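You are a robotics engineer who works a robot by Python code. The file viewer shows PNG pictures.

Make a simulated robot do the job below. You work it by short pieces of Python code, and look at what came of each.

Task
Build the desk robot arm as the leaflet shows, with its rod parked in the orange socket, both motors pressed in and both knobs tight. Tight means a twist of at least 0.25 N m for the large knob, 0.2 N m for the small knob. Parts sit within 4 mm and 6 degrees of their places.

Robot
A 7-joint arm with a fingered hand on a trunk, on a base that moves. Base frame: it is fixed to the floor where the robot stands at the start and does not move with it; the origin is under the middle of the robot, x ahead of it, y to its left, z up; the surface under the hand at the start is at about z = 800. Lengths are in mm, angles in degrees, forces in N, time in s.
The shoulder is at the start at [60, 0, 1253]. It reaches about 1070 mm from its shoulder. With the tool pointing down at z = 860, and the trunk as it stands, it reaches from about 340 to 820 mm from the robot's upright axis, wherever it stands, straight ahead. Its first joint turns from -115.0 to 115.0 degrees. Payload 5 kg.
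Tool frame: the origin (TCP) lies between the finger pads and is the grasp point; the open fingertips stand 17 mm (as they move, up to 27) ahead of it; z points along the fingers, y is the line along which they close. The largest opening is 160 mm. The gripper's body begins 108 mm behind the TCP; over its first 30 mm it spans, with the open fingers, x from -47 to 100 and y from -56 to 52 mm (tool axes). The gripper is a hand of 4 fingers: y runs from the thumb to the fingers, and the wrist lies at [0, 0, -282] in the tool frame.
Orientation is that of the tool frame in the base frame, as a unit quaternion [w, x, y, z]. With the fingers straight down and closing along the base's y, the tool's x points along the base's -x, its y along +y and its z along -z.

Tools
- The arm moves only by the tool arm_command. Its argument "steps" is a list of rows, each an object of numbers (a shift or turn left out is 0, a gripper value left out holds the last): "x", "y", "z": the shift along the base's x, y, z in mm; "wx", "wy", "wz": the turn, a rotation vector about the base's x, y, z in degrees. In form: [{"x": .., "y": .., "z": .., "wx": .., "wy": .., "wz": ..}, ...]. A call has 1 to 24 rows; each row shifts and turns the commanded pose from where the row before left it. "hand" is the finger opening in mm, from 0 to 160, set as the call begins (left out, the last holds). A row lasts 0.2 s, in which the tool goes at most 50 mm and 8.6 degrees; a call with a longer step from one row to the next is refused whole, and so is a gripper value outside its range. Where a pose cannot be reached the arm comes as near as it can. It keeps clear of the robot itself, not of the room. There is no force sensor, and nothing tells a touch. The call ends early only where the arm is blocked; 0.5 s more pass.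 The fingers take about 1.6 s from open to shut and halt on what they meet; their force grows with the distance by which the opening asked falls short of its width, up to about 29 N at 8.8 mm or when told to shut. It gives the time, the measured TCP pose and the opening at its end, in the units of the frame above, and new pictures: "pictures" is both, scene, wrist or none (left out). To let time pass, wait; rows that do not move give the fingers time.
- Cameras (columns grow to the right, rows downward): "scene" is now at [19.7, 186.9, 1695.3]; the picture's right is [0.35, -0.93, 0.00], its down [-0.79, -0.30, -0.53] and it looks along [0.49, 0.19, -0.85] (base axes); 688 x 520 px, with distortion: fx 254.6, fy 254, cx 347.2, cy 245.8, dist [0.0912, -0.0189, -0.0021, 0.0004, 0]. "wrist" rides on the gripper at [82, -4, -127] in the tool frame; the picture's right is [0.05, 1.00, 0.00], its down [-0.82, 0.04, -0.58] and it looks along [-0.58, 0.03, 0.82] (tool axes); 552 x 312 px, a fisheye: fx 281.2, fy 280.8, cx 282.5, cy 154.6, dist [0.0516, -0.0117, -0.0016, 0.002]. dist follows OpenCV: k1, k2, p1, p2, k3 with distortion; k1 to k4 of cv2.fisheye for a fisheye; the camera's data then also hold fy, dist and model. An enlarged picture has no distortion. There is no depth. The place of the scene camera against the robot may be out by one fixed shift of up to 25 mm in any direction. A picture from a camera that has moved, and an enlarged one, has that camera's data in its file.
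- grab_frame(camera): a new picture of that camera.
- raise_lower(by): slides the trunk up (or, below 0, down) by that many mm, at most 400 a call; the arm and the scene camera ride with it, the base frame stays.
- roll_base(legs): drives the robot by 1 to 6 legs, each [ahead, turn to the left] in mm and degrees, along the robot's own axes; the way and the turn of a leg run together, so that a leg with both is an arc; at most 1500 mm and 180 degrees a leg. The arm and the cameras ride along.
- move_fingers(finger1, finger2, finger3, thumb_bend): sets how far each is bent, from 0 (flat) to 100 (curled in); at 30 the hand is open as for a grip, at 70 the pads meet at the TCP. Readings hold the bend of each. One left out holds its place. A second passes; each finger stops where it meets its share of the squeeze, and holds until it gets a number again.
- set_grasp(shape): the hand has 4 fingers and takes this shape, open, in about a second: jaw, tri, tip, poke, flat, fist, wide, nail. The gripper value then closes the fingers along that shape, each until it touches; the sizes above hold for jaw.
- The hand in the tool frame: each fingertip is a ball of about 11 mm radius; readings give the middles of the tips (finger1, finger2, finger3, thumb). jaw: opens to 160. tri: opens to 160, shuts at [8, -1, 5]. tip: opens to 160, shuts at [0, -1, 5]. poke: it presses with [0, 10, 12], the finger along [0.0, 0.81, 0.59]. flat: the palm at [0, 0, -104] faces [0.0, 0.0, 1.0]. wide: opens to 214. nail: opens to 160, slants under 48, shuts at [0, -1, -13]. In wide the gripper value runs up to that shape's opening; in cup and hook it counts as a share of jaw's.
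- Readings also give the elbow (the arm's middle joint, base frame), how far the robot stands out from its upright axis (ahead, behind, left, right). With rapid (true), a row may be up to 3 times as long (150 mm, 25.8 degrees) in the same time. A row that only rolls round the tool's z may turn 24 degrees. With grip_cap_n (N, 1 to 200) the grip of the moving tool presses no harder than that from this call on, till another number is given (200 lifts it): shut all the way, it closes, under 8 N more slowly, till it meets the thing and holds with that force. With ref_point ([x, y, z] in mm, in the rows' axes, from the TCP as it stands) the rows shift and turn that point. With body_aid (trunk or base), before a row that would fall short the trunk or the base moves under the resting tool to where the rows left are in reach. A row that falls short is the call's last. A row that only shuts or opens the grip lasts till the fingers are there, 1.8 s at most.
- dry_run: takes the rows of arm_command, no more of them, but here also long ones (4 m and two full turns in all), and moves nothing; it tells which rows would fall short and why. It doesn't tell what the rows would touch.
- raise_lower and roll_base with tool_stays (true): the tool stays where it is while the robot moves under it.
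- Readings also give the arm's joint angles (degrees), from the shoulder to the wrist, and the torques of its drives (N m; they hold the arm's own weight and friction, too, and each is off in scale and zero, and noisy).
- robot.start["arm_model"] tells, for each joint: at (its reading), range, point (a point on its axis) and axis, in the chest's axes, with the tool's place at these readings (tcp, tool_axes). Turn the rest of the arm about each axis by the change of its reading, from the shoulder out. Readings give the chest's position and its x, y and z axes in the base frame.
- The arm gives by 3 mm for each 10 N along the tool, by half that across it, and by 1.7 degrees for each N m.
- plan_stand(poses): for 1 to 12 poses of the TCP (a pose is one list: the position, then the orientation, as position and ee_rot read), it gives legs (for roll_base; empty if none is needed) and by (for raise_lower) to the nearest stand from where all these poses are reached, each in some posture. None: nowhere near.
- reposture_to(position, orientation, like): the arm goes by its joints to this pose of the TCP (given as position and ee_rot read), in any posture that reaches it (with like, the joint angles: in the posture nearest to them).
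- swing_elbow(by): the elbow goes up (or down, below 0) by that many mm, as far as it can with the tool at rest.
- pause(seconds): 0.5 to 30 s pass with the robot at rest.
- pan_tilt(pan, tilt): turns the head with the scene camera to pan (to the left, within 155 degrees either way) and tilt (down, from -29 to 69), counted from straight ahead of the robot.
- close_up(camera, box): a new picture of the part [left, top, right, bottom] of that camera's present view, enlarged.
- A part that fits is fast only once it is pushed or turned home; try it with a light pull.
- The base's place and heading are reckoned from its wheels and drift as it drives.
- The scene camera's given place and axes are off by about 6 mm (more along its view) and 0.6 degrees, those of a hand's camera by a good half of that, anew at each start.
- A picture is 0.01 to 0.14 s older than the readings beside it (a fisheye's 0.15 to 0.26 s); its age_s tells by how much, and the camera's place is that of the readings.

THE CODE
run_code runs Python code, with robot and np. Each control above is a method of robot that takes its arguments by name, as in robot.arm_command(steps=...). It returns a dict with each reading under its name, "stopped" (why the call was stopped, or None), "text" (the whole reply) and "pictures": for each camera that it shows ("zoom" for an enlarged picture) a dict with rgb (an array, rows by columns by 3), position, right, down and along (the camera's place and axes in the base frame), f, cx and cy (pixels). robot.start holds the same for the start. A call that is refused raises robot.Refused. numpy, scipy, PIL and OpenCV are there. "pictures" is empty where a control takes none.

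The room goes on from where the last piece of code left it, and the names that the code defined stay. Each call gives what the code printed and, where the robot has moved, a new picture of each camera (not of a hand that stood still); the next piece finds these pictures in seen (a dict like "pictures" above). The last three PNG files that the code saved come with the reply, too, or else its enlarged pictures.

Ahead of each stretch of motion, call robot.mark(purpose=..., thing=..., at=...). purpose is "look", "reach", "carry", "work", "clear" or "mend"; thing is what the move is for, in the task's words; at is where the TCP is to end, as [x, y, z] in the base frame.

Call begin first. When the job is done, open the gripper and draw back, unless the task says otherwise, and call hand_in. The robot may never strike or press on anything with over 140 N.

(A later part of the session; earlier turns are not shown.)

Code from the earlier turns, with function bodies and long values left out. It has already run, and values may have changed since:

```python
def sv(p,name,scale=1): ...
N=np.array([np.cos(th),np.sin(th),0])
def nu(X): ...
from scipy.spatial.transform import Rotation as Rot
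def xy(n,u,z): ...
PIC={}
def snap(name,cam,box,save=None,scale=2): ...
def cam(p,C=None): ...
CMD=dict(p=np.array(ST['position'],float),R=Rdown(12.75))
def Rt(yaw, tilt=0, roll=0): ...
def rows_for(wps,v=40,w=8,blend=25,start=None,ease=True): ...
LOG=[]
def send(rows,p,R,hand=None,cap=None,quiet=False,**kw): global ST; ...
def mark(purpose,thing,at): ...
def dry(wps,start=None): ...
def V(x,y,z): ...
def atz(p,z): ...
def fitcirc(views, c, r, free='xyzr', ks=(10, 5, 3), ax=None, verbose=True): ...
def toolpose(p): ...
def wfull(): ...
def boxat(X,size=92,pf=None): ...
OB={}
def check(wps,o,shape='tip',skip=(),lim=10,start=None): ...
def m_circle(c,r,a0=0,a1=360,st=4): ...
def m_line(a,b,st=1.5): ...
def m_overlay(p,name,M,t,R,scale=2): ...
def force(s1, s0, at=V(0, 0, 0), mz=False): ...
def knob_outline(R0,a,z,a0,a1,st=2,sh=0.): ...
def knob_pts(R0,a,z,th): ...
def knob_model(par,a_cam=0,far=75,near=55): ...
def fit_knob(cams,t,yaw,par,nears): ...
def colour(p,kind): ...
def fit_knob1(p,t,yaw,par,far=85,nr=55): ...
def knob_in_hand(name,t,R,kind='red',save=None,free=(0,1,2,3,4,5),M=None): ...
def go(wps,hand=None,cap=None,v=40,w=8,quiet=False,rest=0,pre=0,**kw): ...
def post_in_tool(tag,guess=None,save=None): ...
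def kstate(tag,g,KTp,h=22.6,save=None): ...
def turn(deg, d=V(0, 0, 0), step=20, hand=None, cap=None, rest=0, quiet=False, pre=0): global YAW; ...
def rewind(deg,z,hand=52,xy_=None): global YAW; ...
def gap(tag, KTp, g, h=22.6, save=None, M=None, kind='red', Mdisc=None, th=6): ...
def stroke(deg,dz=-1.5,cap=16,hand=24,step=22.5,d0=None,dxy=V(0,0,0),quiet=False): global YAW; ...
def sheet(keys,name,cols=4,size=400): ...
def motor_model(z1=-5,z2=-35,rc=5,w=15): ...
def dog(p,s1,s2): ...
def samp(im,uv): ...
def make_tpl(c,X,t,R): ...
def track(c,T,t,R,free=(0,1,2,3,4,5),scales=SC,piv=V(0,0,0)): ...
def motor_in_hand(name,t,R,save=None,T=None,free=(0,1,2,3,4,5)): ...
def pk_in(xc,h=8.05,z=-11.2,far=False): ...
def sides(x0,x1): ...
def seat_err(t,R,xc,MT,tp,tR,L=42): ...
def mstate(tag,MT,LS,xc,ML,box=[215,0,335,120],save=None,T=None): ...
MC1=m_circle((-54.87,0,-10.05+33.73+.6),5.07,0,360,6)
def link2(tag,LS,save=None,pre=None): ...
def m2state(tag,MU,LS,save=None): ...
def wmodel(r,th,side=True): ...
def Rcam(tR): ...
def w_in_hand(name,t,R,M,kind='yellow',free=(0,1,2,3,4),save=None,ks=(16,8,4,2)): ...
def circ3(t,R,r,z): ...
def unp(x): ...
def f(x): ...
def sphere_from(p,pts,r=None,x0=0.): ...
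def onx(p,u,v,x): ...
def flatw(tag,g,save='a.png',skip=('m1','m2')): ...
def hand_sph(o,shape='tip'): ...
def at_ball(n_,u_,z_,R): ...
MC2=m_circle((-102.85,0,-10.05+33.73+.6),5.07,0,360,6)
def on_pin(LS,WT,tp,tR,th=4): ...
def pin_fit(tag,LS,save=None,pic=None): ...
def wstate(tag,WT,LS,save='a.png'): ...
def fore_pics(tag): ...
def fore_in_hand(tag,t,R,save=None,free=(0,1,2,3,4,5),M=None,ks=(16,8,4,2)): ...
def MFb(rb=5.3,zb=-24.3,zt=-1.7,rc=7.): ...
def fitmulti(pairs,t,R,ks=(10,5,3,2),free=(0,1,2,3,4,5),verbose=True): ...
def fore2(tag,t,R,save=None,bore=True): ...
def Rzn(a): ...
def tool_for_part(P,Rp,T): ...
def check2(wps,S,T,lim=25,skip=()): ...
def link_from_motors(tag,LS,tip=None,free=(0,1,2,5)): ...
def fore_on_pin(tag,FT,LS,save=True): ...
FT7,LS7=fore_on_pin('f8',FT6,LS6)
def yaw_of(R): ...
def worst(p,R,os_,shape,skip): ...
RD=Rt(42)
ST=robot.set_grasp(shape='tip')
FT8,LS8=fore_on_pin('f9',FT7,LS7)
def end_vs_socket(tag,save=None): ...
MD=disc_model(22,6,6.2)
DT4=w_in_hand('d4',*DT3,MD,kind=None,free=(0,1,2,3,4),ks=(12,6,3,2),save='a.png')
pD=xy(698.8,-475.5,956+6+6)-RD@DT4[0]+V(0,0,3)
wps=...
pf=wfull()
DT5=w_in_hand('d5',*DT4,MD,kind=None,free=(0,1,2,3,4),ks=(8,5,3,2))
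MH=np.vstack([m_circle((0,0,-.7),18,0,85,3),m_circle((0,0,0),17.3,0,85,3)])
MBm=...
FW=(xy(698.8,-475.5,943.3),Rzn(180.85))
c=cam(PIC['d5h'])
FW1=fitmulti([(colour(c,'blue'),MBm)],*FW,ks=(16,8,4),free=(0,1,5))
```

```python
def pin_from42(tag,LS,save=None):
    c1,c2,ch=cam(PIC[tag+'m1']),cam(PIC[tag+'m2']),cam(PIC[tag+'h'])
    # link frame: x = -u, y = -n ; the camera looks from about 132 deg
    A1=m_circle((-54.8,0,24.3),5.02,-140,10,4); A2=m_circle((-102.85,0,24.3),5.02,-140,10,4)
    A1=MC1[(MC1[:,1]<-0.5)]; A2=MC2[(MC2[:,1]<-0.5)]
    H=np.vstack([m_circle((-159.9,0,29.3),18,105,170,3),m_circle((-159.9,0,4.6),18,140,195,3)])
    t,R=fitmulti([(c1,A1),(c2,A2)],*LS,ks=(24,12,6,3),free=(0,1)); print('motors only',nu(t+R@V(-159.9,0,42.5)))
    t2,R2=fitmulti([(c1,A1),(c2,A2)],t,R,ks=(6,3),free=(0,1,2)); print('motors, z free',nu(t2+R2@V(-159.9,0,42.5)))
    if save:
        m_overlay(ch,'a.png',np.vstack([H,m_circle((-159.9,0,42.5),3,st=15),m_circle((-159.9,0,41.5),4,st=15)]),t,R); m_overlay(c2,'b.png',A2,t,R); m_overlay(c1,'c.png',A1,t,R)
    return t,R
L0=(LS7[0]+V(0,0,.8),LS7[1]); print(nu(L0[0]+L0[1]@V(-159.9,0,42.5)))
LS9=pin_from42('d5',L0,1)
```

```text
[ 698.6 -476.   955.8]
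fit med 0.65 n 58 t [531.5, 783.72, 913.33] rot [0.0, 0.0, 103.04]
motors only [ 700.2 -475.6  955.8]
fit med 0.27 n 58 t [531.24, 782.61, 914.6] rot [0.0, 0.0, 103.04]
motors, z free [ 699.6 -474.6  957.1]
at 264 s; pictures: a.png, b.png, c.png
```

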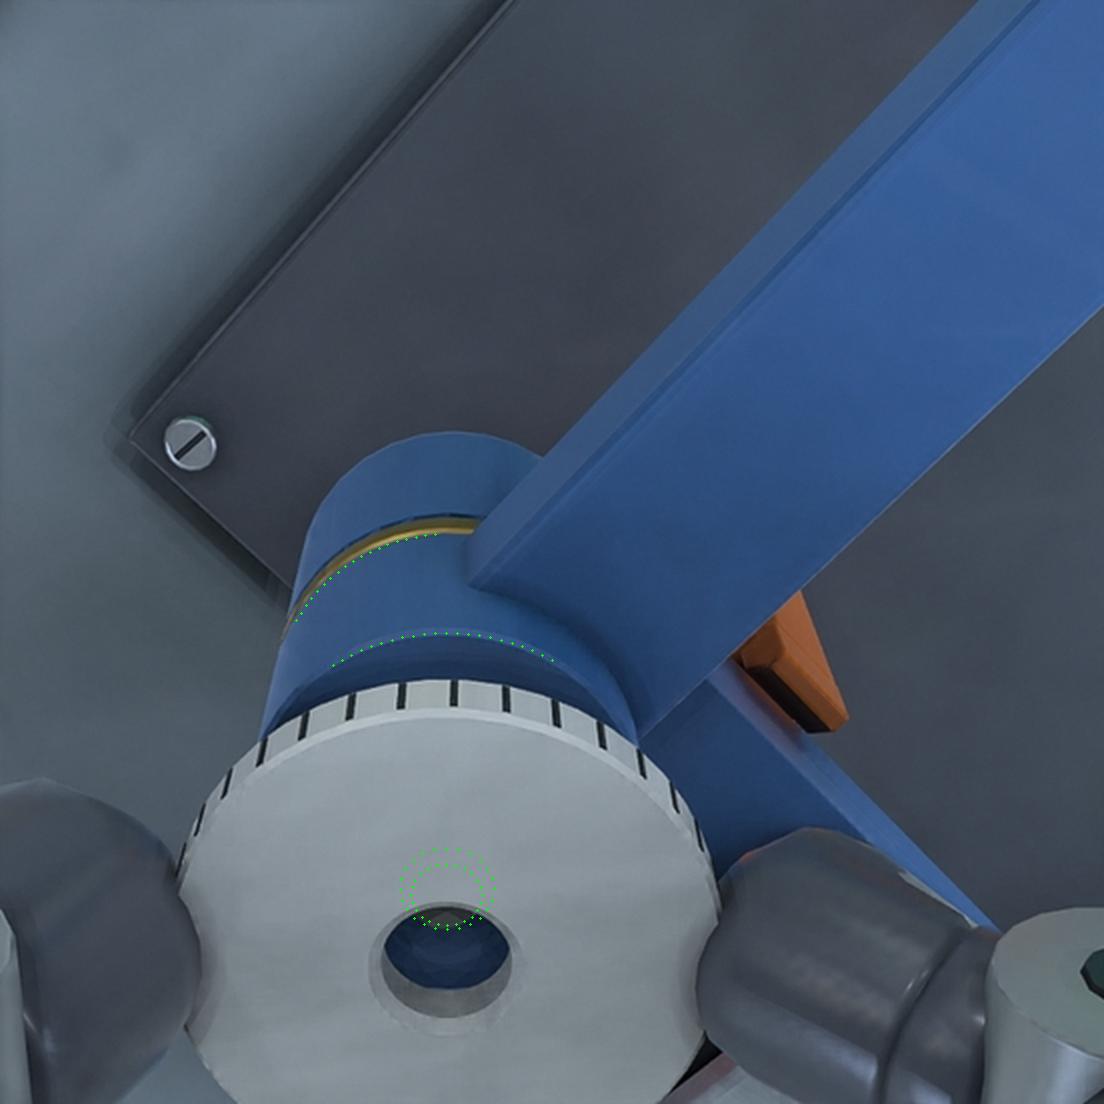

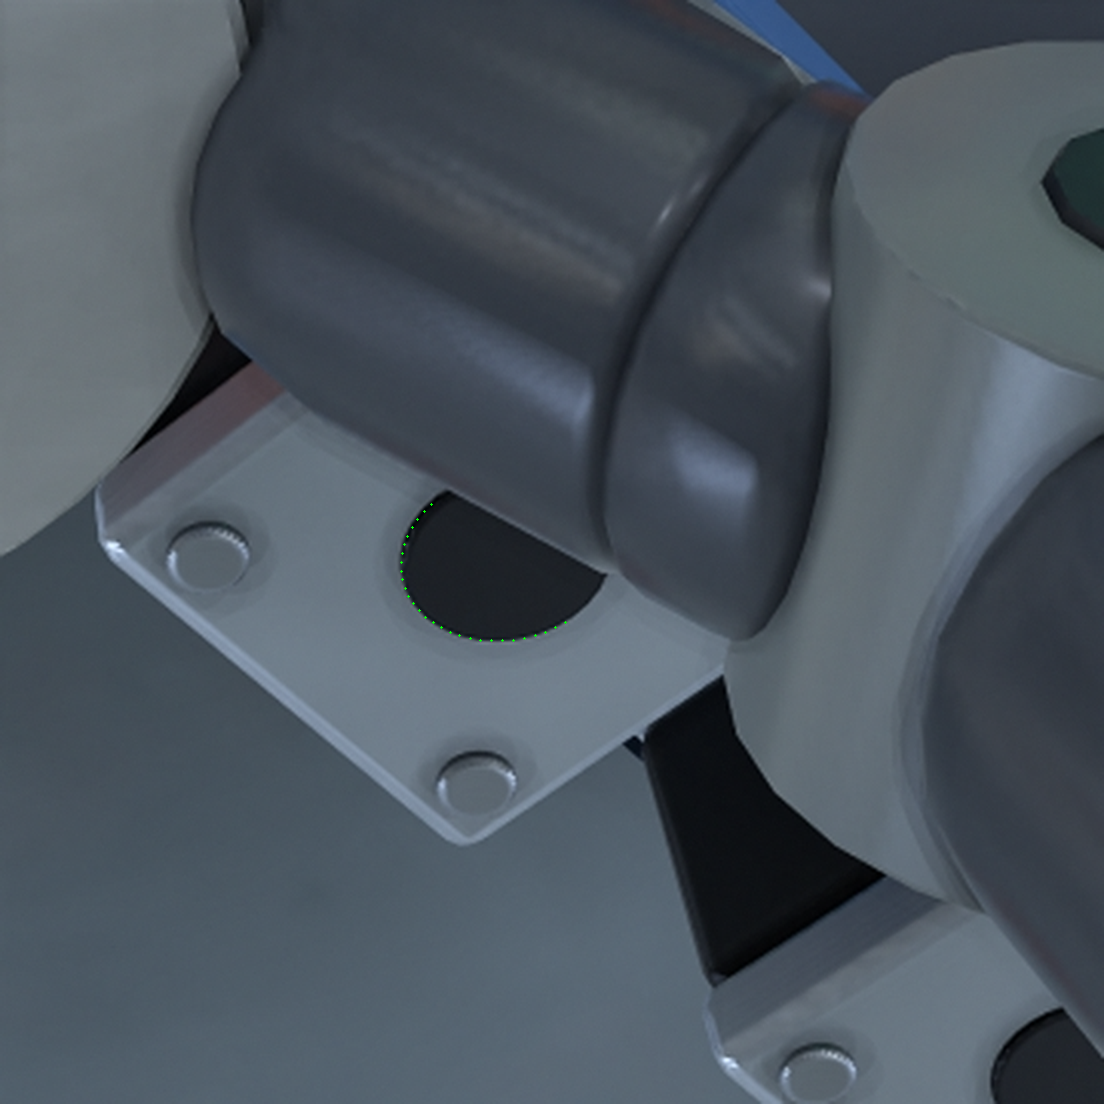

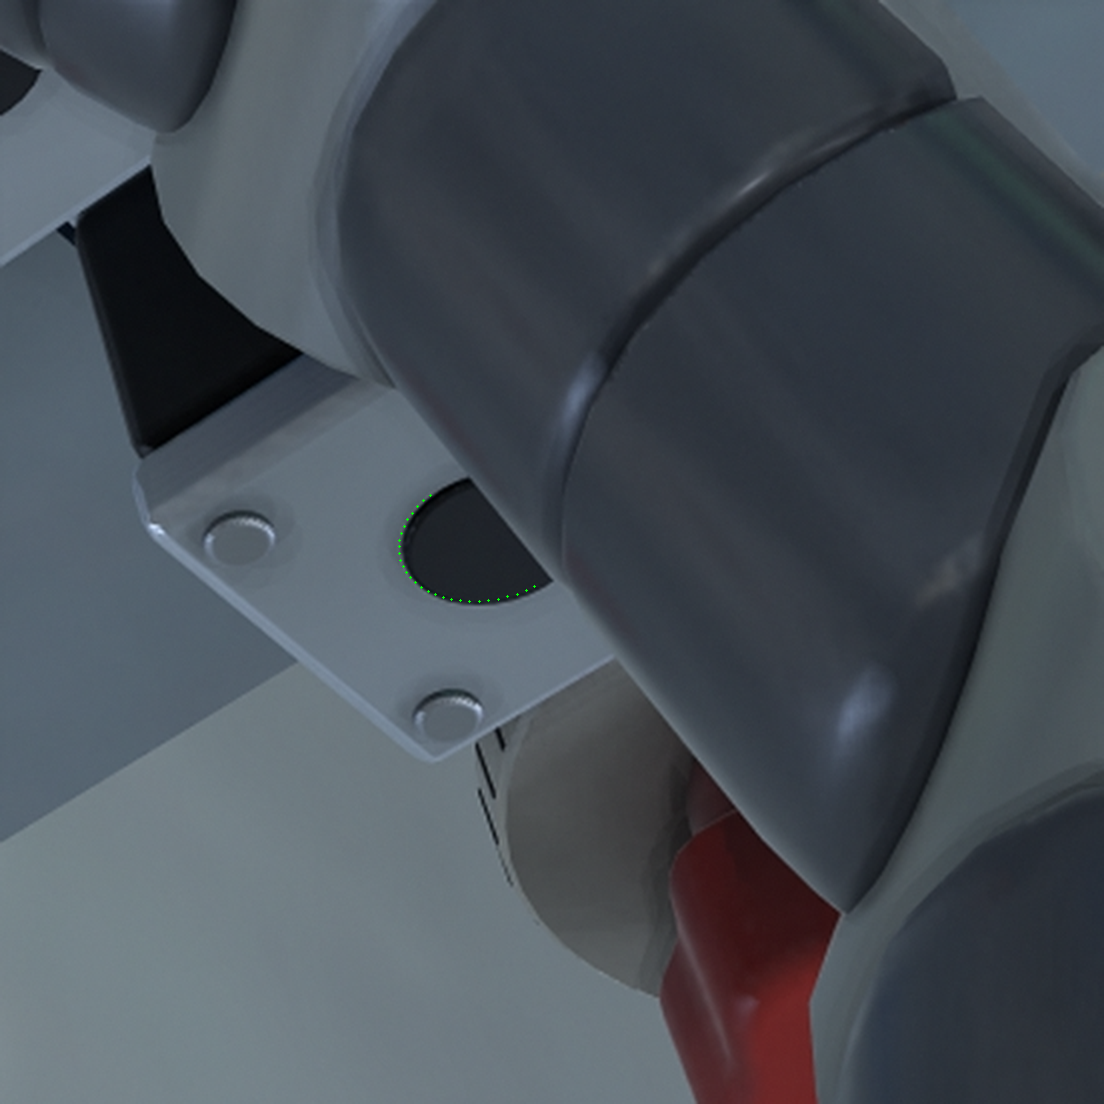

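```python
p=CMD['p']+0.3*N
s0=dict(ST)
go([(p+V(0,0,-12),RD,3.5)],rest=2)
print(force(ST,s0)[0])
def disc_on_pin(tag,DT,LS,ztip):
    snap(tag,'wrist',[207,75,357,225]); pf=wfull(); snap(tag+'z','wrist',[250,112,300,162])
    snap(tag+'m2','wrist',boxat(LS[0]+LS[1]@V(-102.85,0,24),70,pf)); snap(tag+'m1','wrist',boxat(LS[0]+LS[1]@V(-54.8,0,24),70,pf)); snap(tag+'h','wrist',[215,10,365,160])
    DT=w_in_hand(tag,*DT,MD,kind=None,free=(0,1,2,3,4),ks=(8,5,3,2))
    tp,tR=toolpose(PIC[tag]); top=tp+tR@DT[0]
    m_overlay(cam(PIC[tag+'z']),'a.png',np.vstack([m_circle(top,6.2,st=10),m_circle(top-V(0,0,1),5.2,st=10),m_circle(atz(top,top[2]+ztip),3,st=10)]),V(0,0,0),np.eye(3))
    return DT
DT6=disc_on_pin('d6',DT5,LS9,-0.7)
LS10=pin_from42('d6',LS9)
```

```text
t 265.0 stop None pos [565.7, 628.1, 959.2] nu [ 698.36 -476.25] err [ 0.73  0.16 -2.13] rot err [-0.15  0.05 -0.26] open 39.0
  tips [[30.0, 95.4, 5.6], [-0.1, 28.3, 5.8], [-30.2, 94.4, 4.6], [-0.2, -32.8, 4.0]] 
  q [-7.4, 33.4, 19.9, 118.1, -30.5, 37.0, -99.9] tq [0.29, -20.28, 2.76, -5.93, 0.13, -0.09, 0.0] chest z 1253.6
[ 0.5 -0.1 -1. ]
disc in tool [-0.63, -1.58, 2.06] axis leans (tool x,y dirs) [0.17, 0.49] top [698.99, -476.55, 958.62]
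fit med 0.86 n 50 t [530.59, 784.52, 913.33] rot [0.0, 0.0, 103.04]
motors only [ 699.5 -476.6  955.8]
fit med 0.28 n 58 t [530.14, 782.82, 915.25] rot [0.0, 0.0, 103.04]
motors, z free [ 698.6 -475.1  957.8]
at 265 s; pictures: scene, wrist, a.png
```

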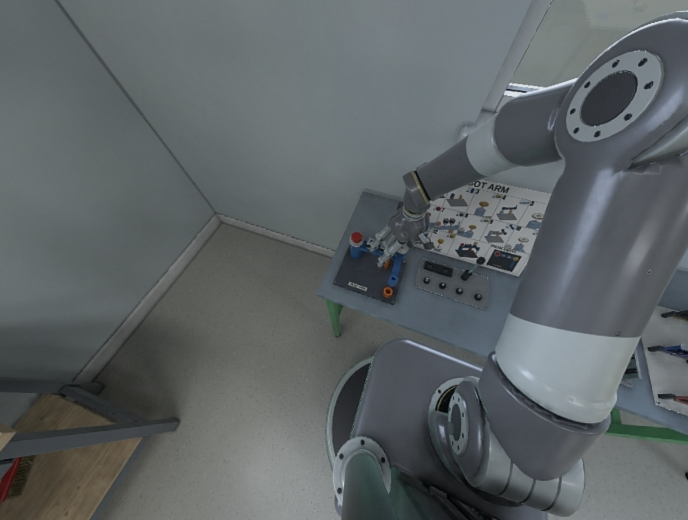

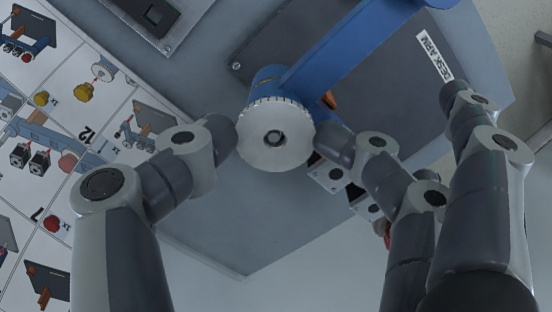

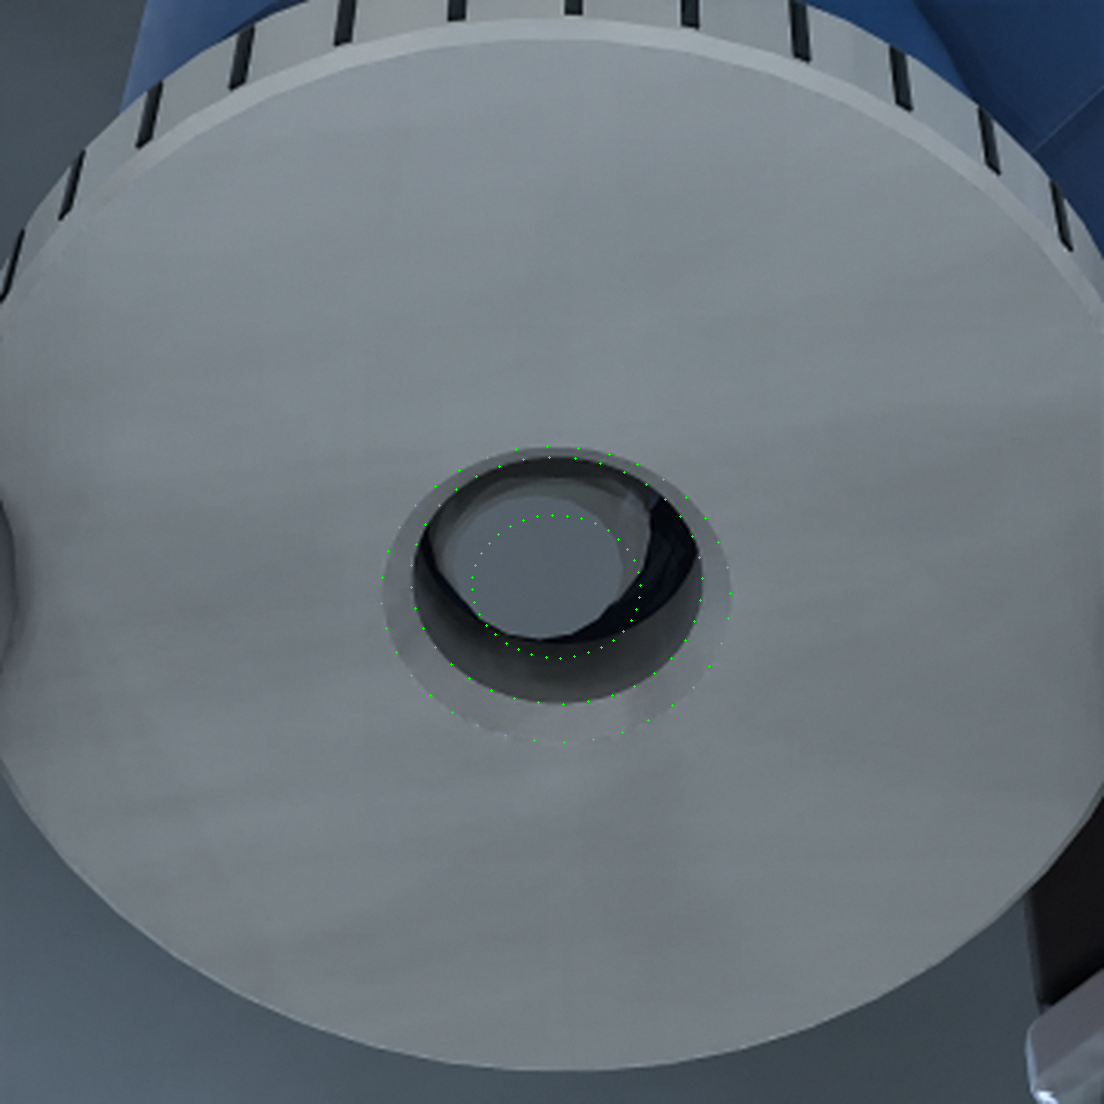

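```python
tp,tR=toolpose(PIC['d6'])
p=CMD['p']+atz(tR@V(0.25,-0.55,0),0)
s0=dict(ST)
go([(p+V(0,0,-1),RD,1),(p+V(0,0,-8),RD,2)],rest=2)
print(force(ST,s0)[0])
DT7=disc_on_pin('d7',DT6,LS9,6.3)
LS11=pin_from42('d7',LS10); sv(PIC['d7h'],'b.png',2)
```

```text
t 266.5 stop None pos [565.0, 626.0, 950.9] nu [ 697.19 -474.38] err [-0.28 -1.43 -2.43] rot err [-0.1  -0.05 -0.26] open 38.8
  tips [[30.0, 95.4, 5.6], [-0.1, 28.3, 5.8], [-30.2, 94.4, 4.6], [-0.2, -32.8, 4.0]] 
  q [-7.6, 34.3, 19.4, 118.2, -30.8, 35.7, -99.2] tq [1.46, -19.22, 2.04, -5.05, -0.09, 0.22, -0.04] chest z 1253.7
[-0.1  1.8  1.7]
disc in tool [-0.66, -1.46, 1.81] axis leans (tool x,y dirs) [0.87, 0.7] top [698.84, -475.17, 949.37]
fit med 0.38 n 58 t [530.04, 782.92, 913.33] rot [0.0, 0.0, 103.04]
motors only [ 698.5 -475.2  955.8]
fit med 0.39 n 58 t [530.02, 782.83, 913.41] rot [0.0, 0.0, 103.04]
motors, z free [ 698.5 -475.1  955.9]
at 267 s; pictures: scene, wrist, a.png, b.png
```

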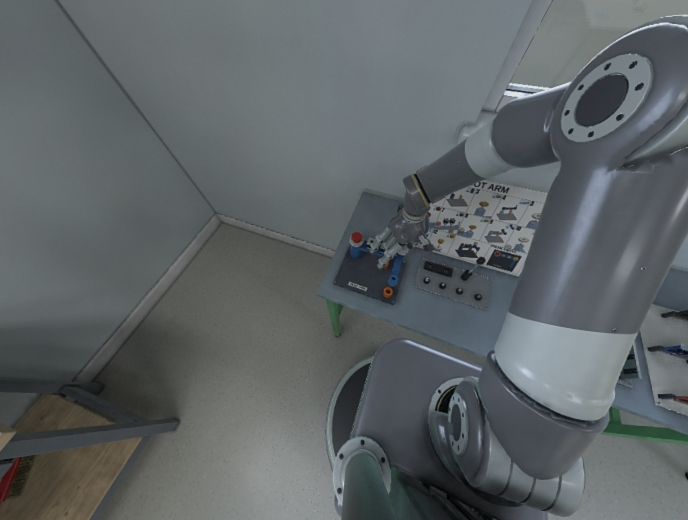

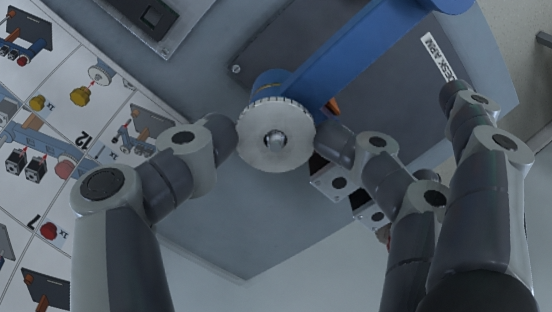

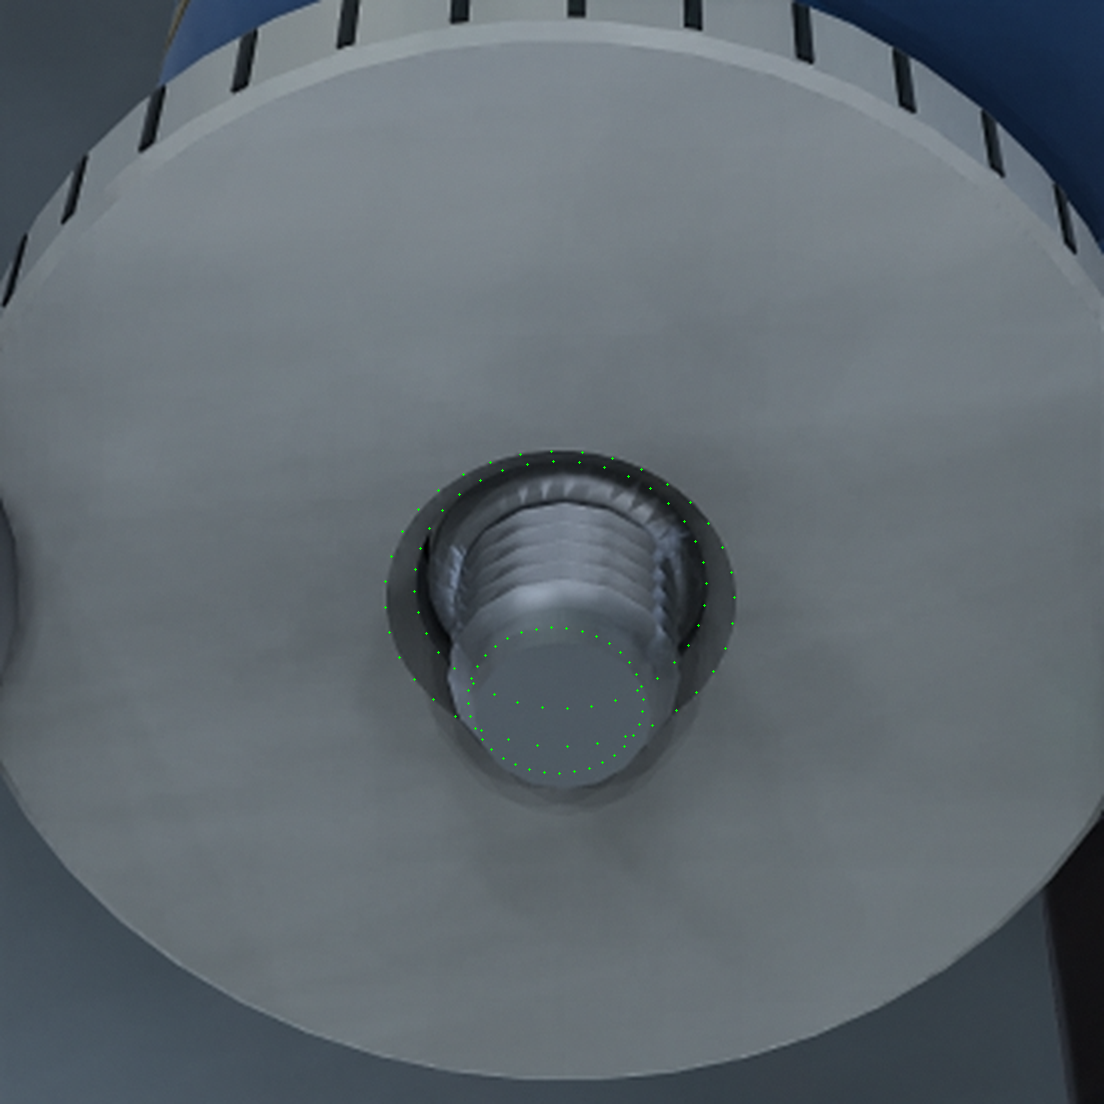

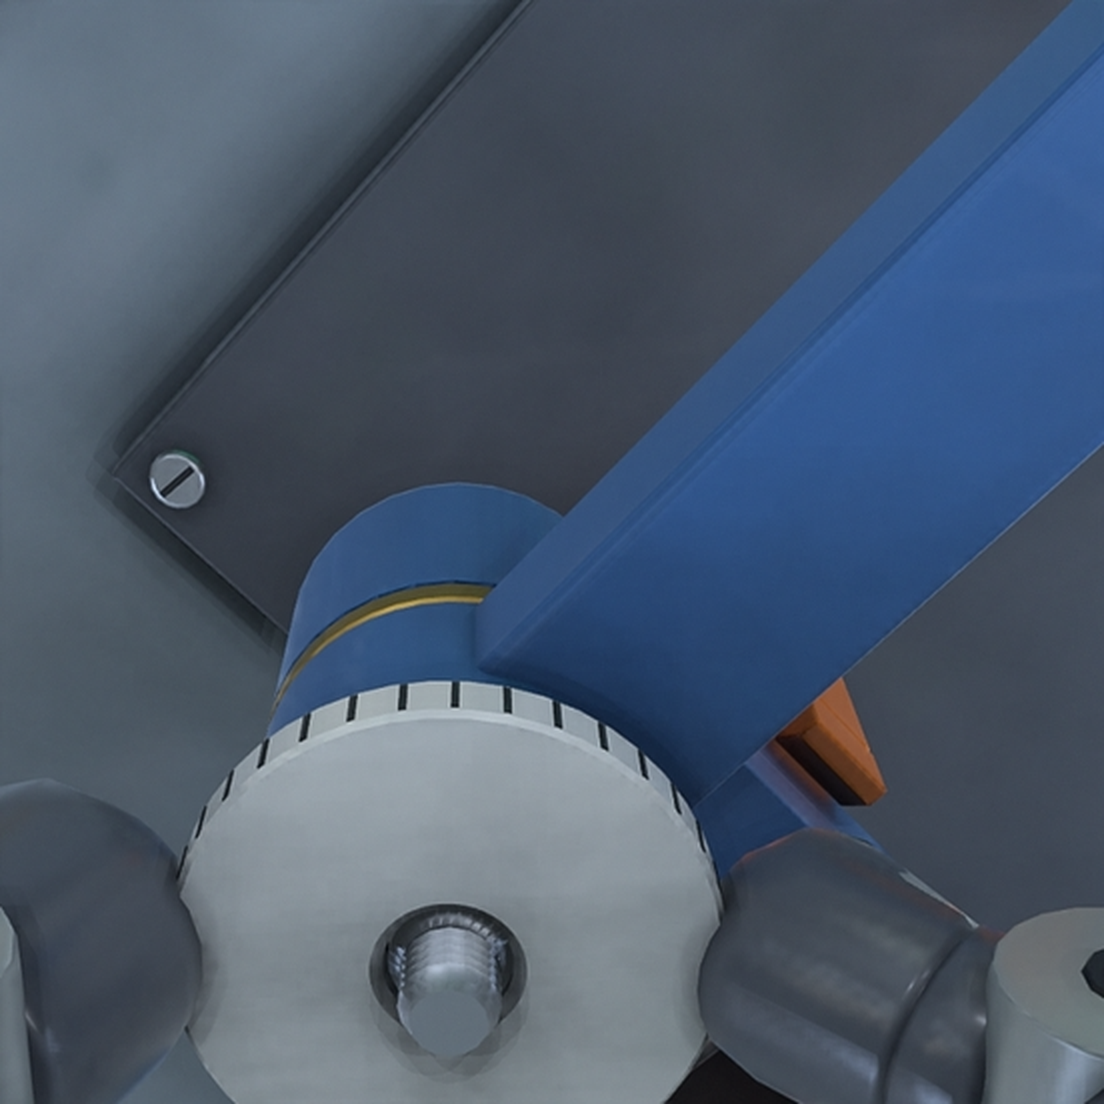

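```python
snap('srod','scene',[455,250,495,290],'b.png',2)
c=cam(PIC['srod'])
ch,rh=fitcirc([(c,np.arange(-100,60,5))],xy(741.8,-226.7,950),10.5,free='xyr',ks=(16,8,4))
cho,rho=fitcirc([(c,np.arange(60,130,5).tolist()+np.arange(-110,-70,5).tolist())],xy(741.8,-226.7,851),12.5,free='xy',ks=(16,8,4))
m_overlay(c,'a.png',np.vstack([m_circle(ch,rh),m_circle(ch-V(0,0,17),rh,90,270),m_circle(cho,rho),m_circle(atz(cho,807),rho,90,270)]),V(0,0,0),np.eye(3))
```

```text
circle [666.38, 393.71, 950.0] nu [740.67, -224.69] r 10.92 med res 0.11 n 32
circle [665.94, 396.59, 851.0] nu [740.92, -227.58] r 12.50 med res 0.87 n 15
at 267 s; pictures: b.png, a.png
```

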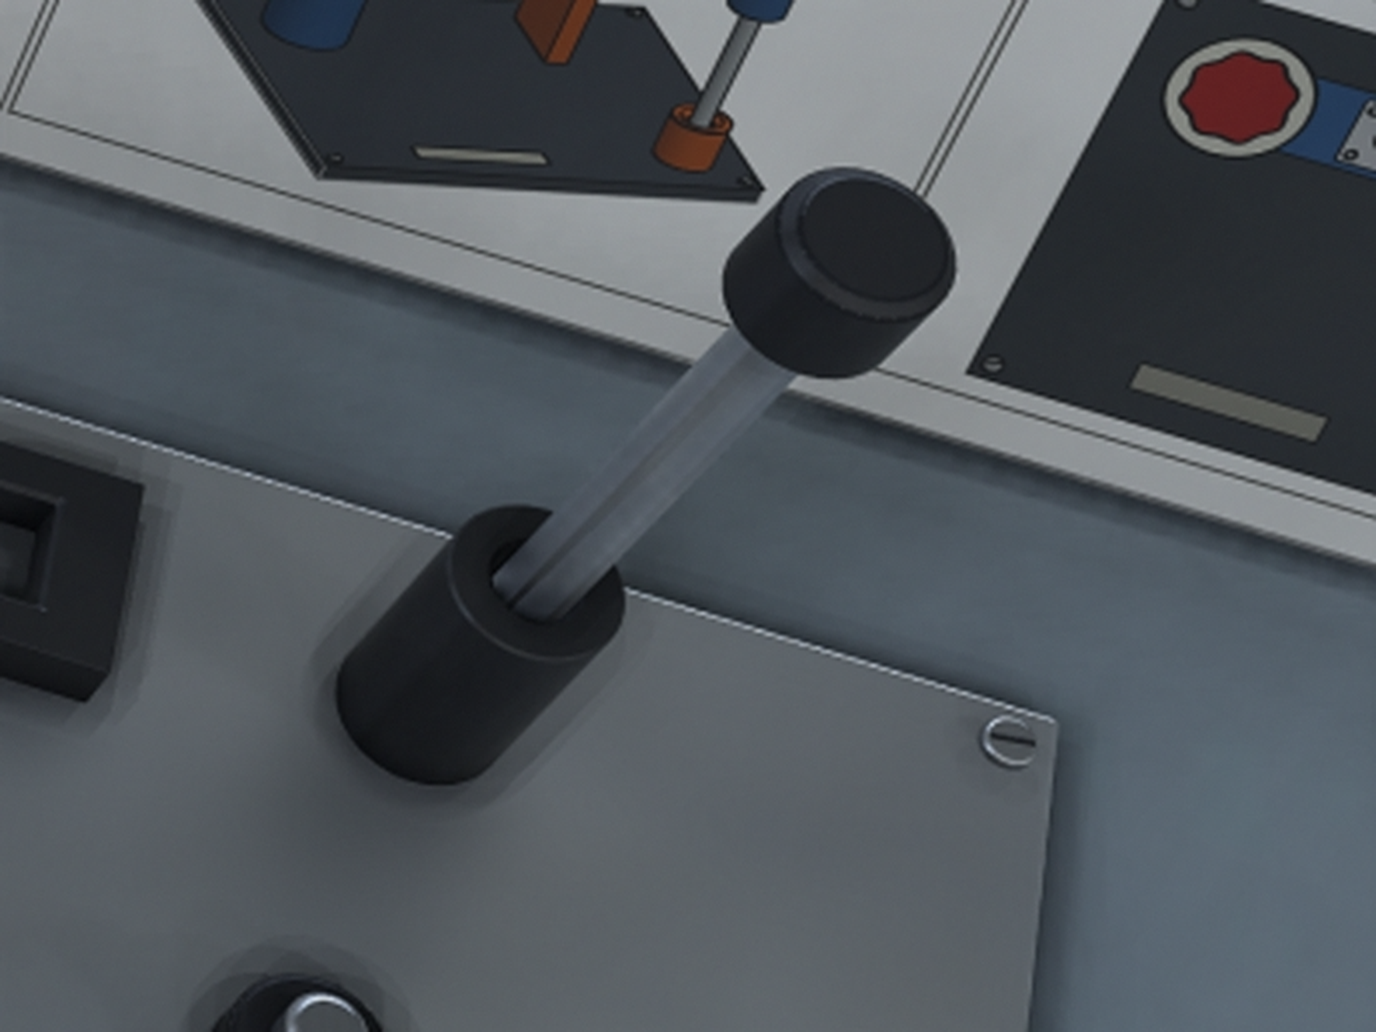

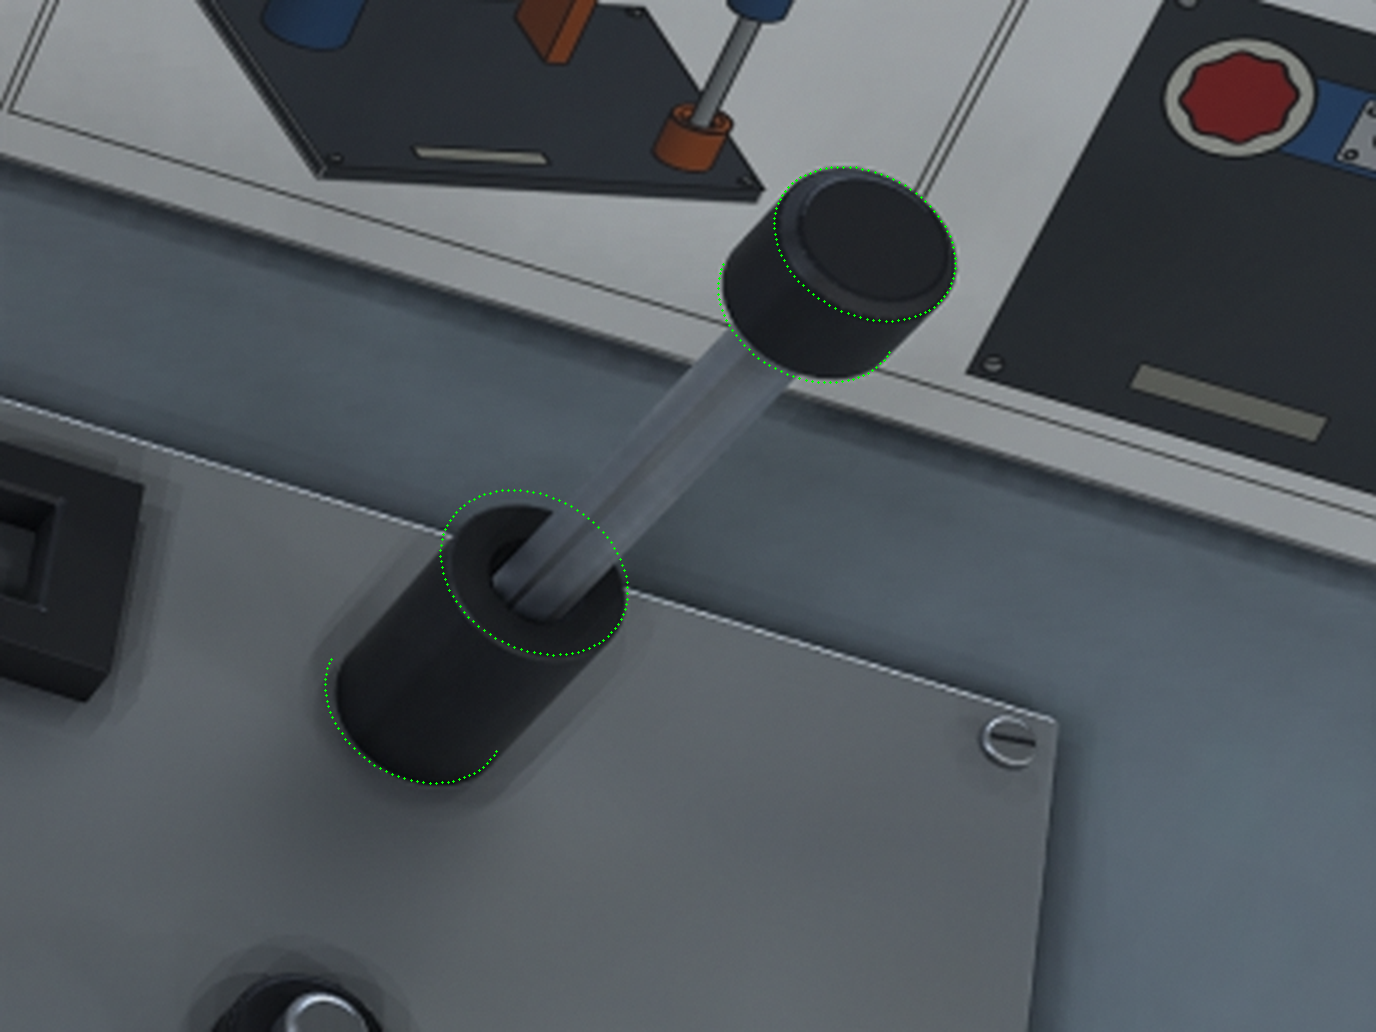

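```python
OB['disc2']=('c',698.8,-475.3,22,943,950)
RR=Rt(62)
p=CMD['p'].copy()
mark('clear','small white disc',p+V(0,0,35))
wps=[(p+V(0,0,35),RD,18),(xy(722,-380,1003),Rt(50)),(xy(738,-260,1000),RR),(xy(741,-225.5,984),RR,20)]
check(wps,56,'tip',lim=12); dry(wps)
go(wps[:1],hand=56,pre=3,quiet=True) if False else None
rows,pe,Re=rows_for(wps,40,8)
send([dict(x=0.)]*3+rows[:2],p+V(*[sum(r[k] for r in rows[:2]) for k in 'xyz']),Rot.from_rotvec(np.radians([sum(r[k] for r in rows[:2]) for k in('wx','wy','wz')])).as_matrix()@RD,hand=56,quiet=True)
mark('reach','rod',xy(741,-225.5,949))
send(rows[2:]+[dict(x=0.)]*2,pe,Re,hand=42)
pf=wfull(); sv(pf,'w.png',2)
snap('r1','wrist',boxat(xy(741,-225.5,930),120,pf),'a.png',2)
snap('sd8','scene',[375,235,425,305],'b.png',2)
```

```text
clearance {('thumb', 'fhub'): (12.0, [698.0, -476.0, 959.0]), ('thumb', 'disc2'): (5.8, [698.0, -476.0, 959.0]), ('f2', 'disc2'): (7.3, [698.0, -476.0, 959.0])}
every row is in reach
fingertips at the last pose, as now bent (base frame): [[568.0, 389.0, 976.0], [639.0, 402.0, 975.0], [583.0, 447.0, 976.0], [699.0, 386.0, 977.0]]
t 271.3 stop None pos [668.2, 393.2, 983.5] nu [ 742.31 -223.76] err [ 1.69 -1.38 -0.5 ] rot err [ 0.14 -0.18 -0.24] open 41.3
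  tips [[30.5, 115.9, -8.1], [-0.2, 31.5, 6.6], [-30.7, 123.9, -15.1], [-0.5, -34.2, 4.1]] 
  q [26.7, 31.8, 23.3, 116.5, -31.4, 41.2, -152.8] tq [-0.57, -19.95, 2.91, -6.21, 0.03, -0.01, 0.05] chest z 1253.0
at 271 s; pictures: scene, wrist, w.png, a.png, b.png
```

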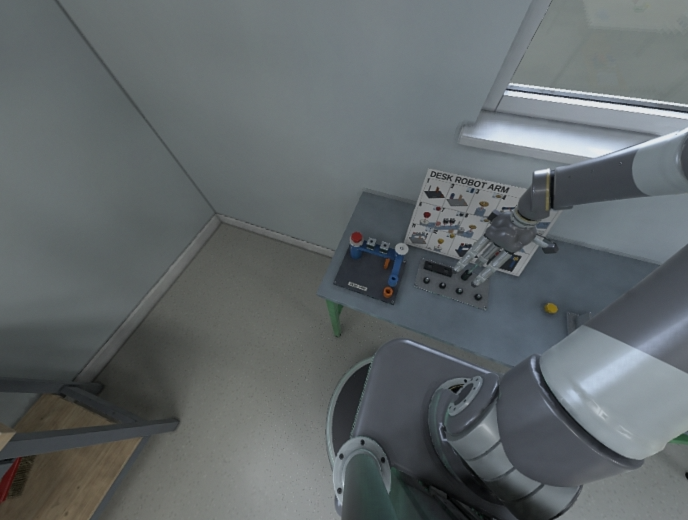

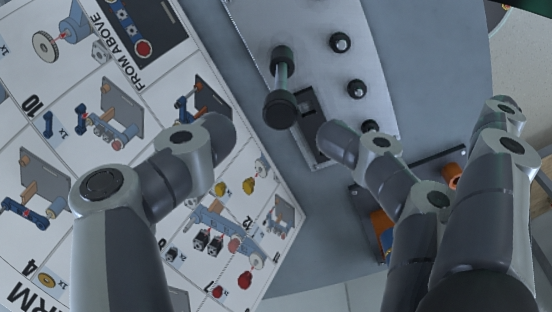

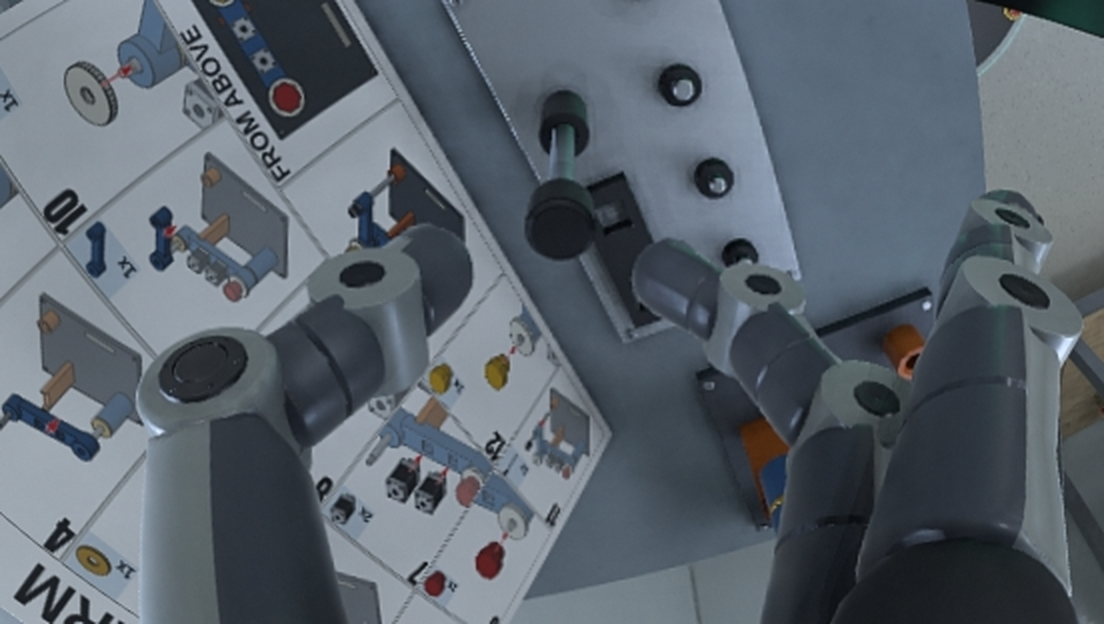

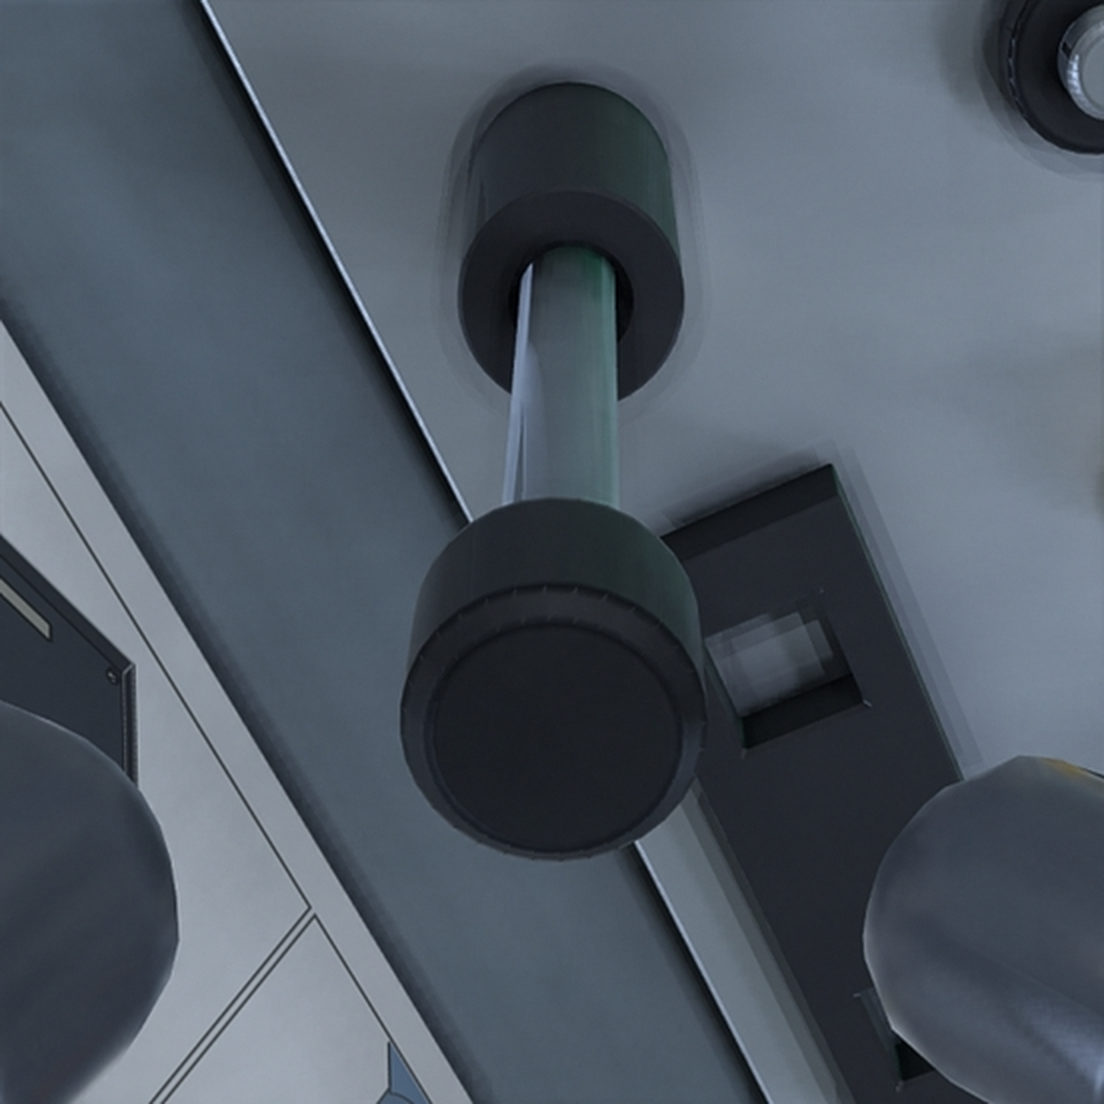

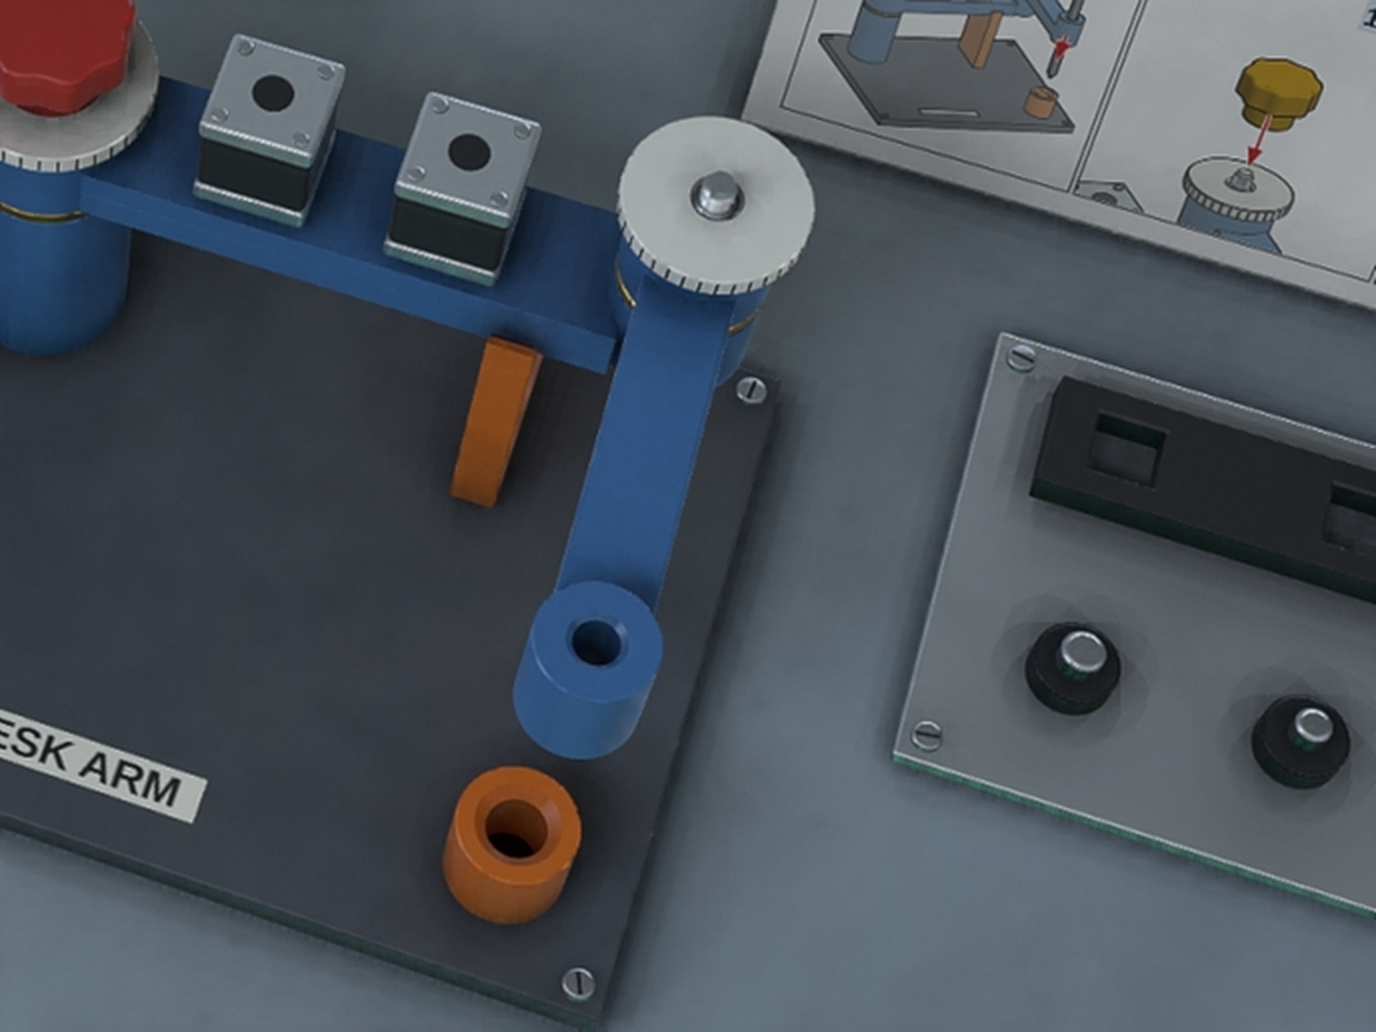

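```python
def lev(tR):
    x=atz(tR[:,0],0); x/=np.linalg.norm(x); return tR.T@np.stack([x,np.cross(V(0,0,1),x),V(0,0,1)],1)
def rod_model(z0=-45,z1=-85,hb=-18):
    a=np.arccos(5/82.)
    return np.vstack([m_circle((0,0,-2),11,115,246,4),m_circle((0,0,hb),11,-70,71,4),m_line((5*np.cos(a),5*np.sin(a),z0),(5*np.cos(a),5*np.sin(a),z1),2),m_line((5*np.cos(a),-5*np.sin(a),z0),(5*np.cos(a),-5*np.sin(a),z1),2)])
tp,tR=toolpose(PIC['r1']); print(nu(tp))
t0=tR.T@(xy(741.3,-225.7,952)-tp)
MR=rod_model(-48,-68)
RT=w_in_hand('r1',t0,lev(tR),MR[:69],kind=None,free=(0,1),ks=(30,16,8,4))
RT=w_in_hand('r1',*RT,MR[:69],kind=None,free=(0,1,2),ks=(6,3,2))
RT=w_in_hand('r1',*RT,MR,kind=None,free=(0,1,2,3),ks=(6,3,2))
c=cam(PIC['r1'])
cho,rho=fitcirc([(c,np.arange(-76,20,4).tolist()+np.arange(190,250,4).tolist())],xy(741,-226.7,851),11.8,free='xyr',ks=(12,6,3))
top=tp+tR@RT[0]
m_overlay(c,'a.png',np.vstack([np.hstack([top+MR[:,:3]@(tR@RT[1]).T,MR[:,3:]]),m_circle(top,9,st=10),m_circle(cho,rho,st=8),m_circle(atz(cho,806.7),rho,st=8)]),V(0,0,0),np.eye(3))
```

```text
[ 741.7 -225.3  982.9]
disc in tool [-2.26, 1.1, 30.9] axis leans (tool x,y dirs) [0.0, -0.0] top [741.88, -227.96, 952.01]
disc in tool [-3.18, 1.06, 33.08] axis leans (tool x,y dirs) [0.0, -0.0] top [742.36, -228.75, 949.83]
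disc in tool [-3.21, 1.08, 33.14] axis leans (tool x,y dirs) [-0.0, 0.17] top [742.36, -228.79, 949.77]
circle [665.95, 398.68, 851.0] nu [741.43, -229.62] r 11.85 med res 0.11 n 30
at 271 s; pictures: a.png
```

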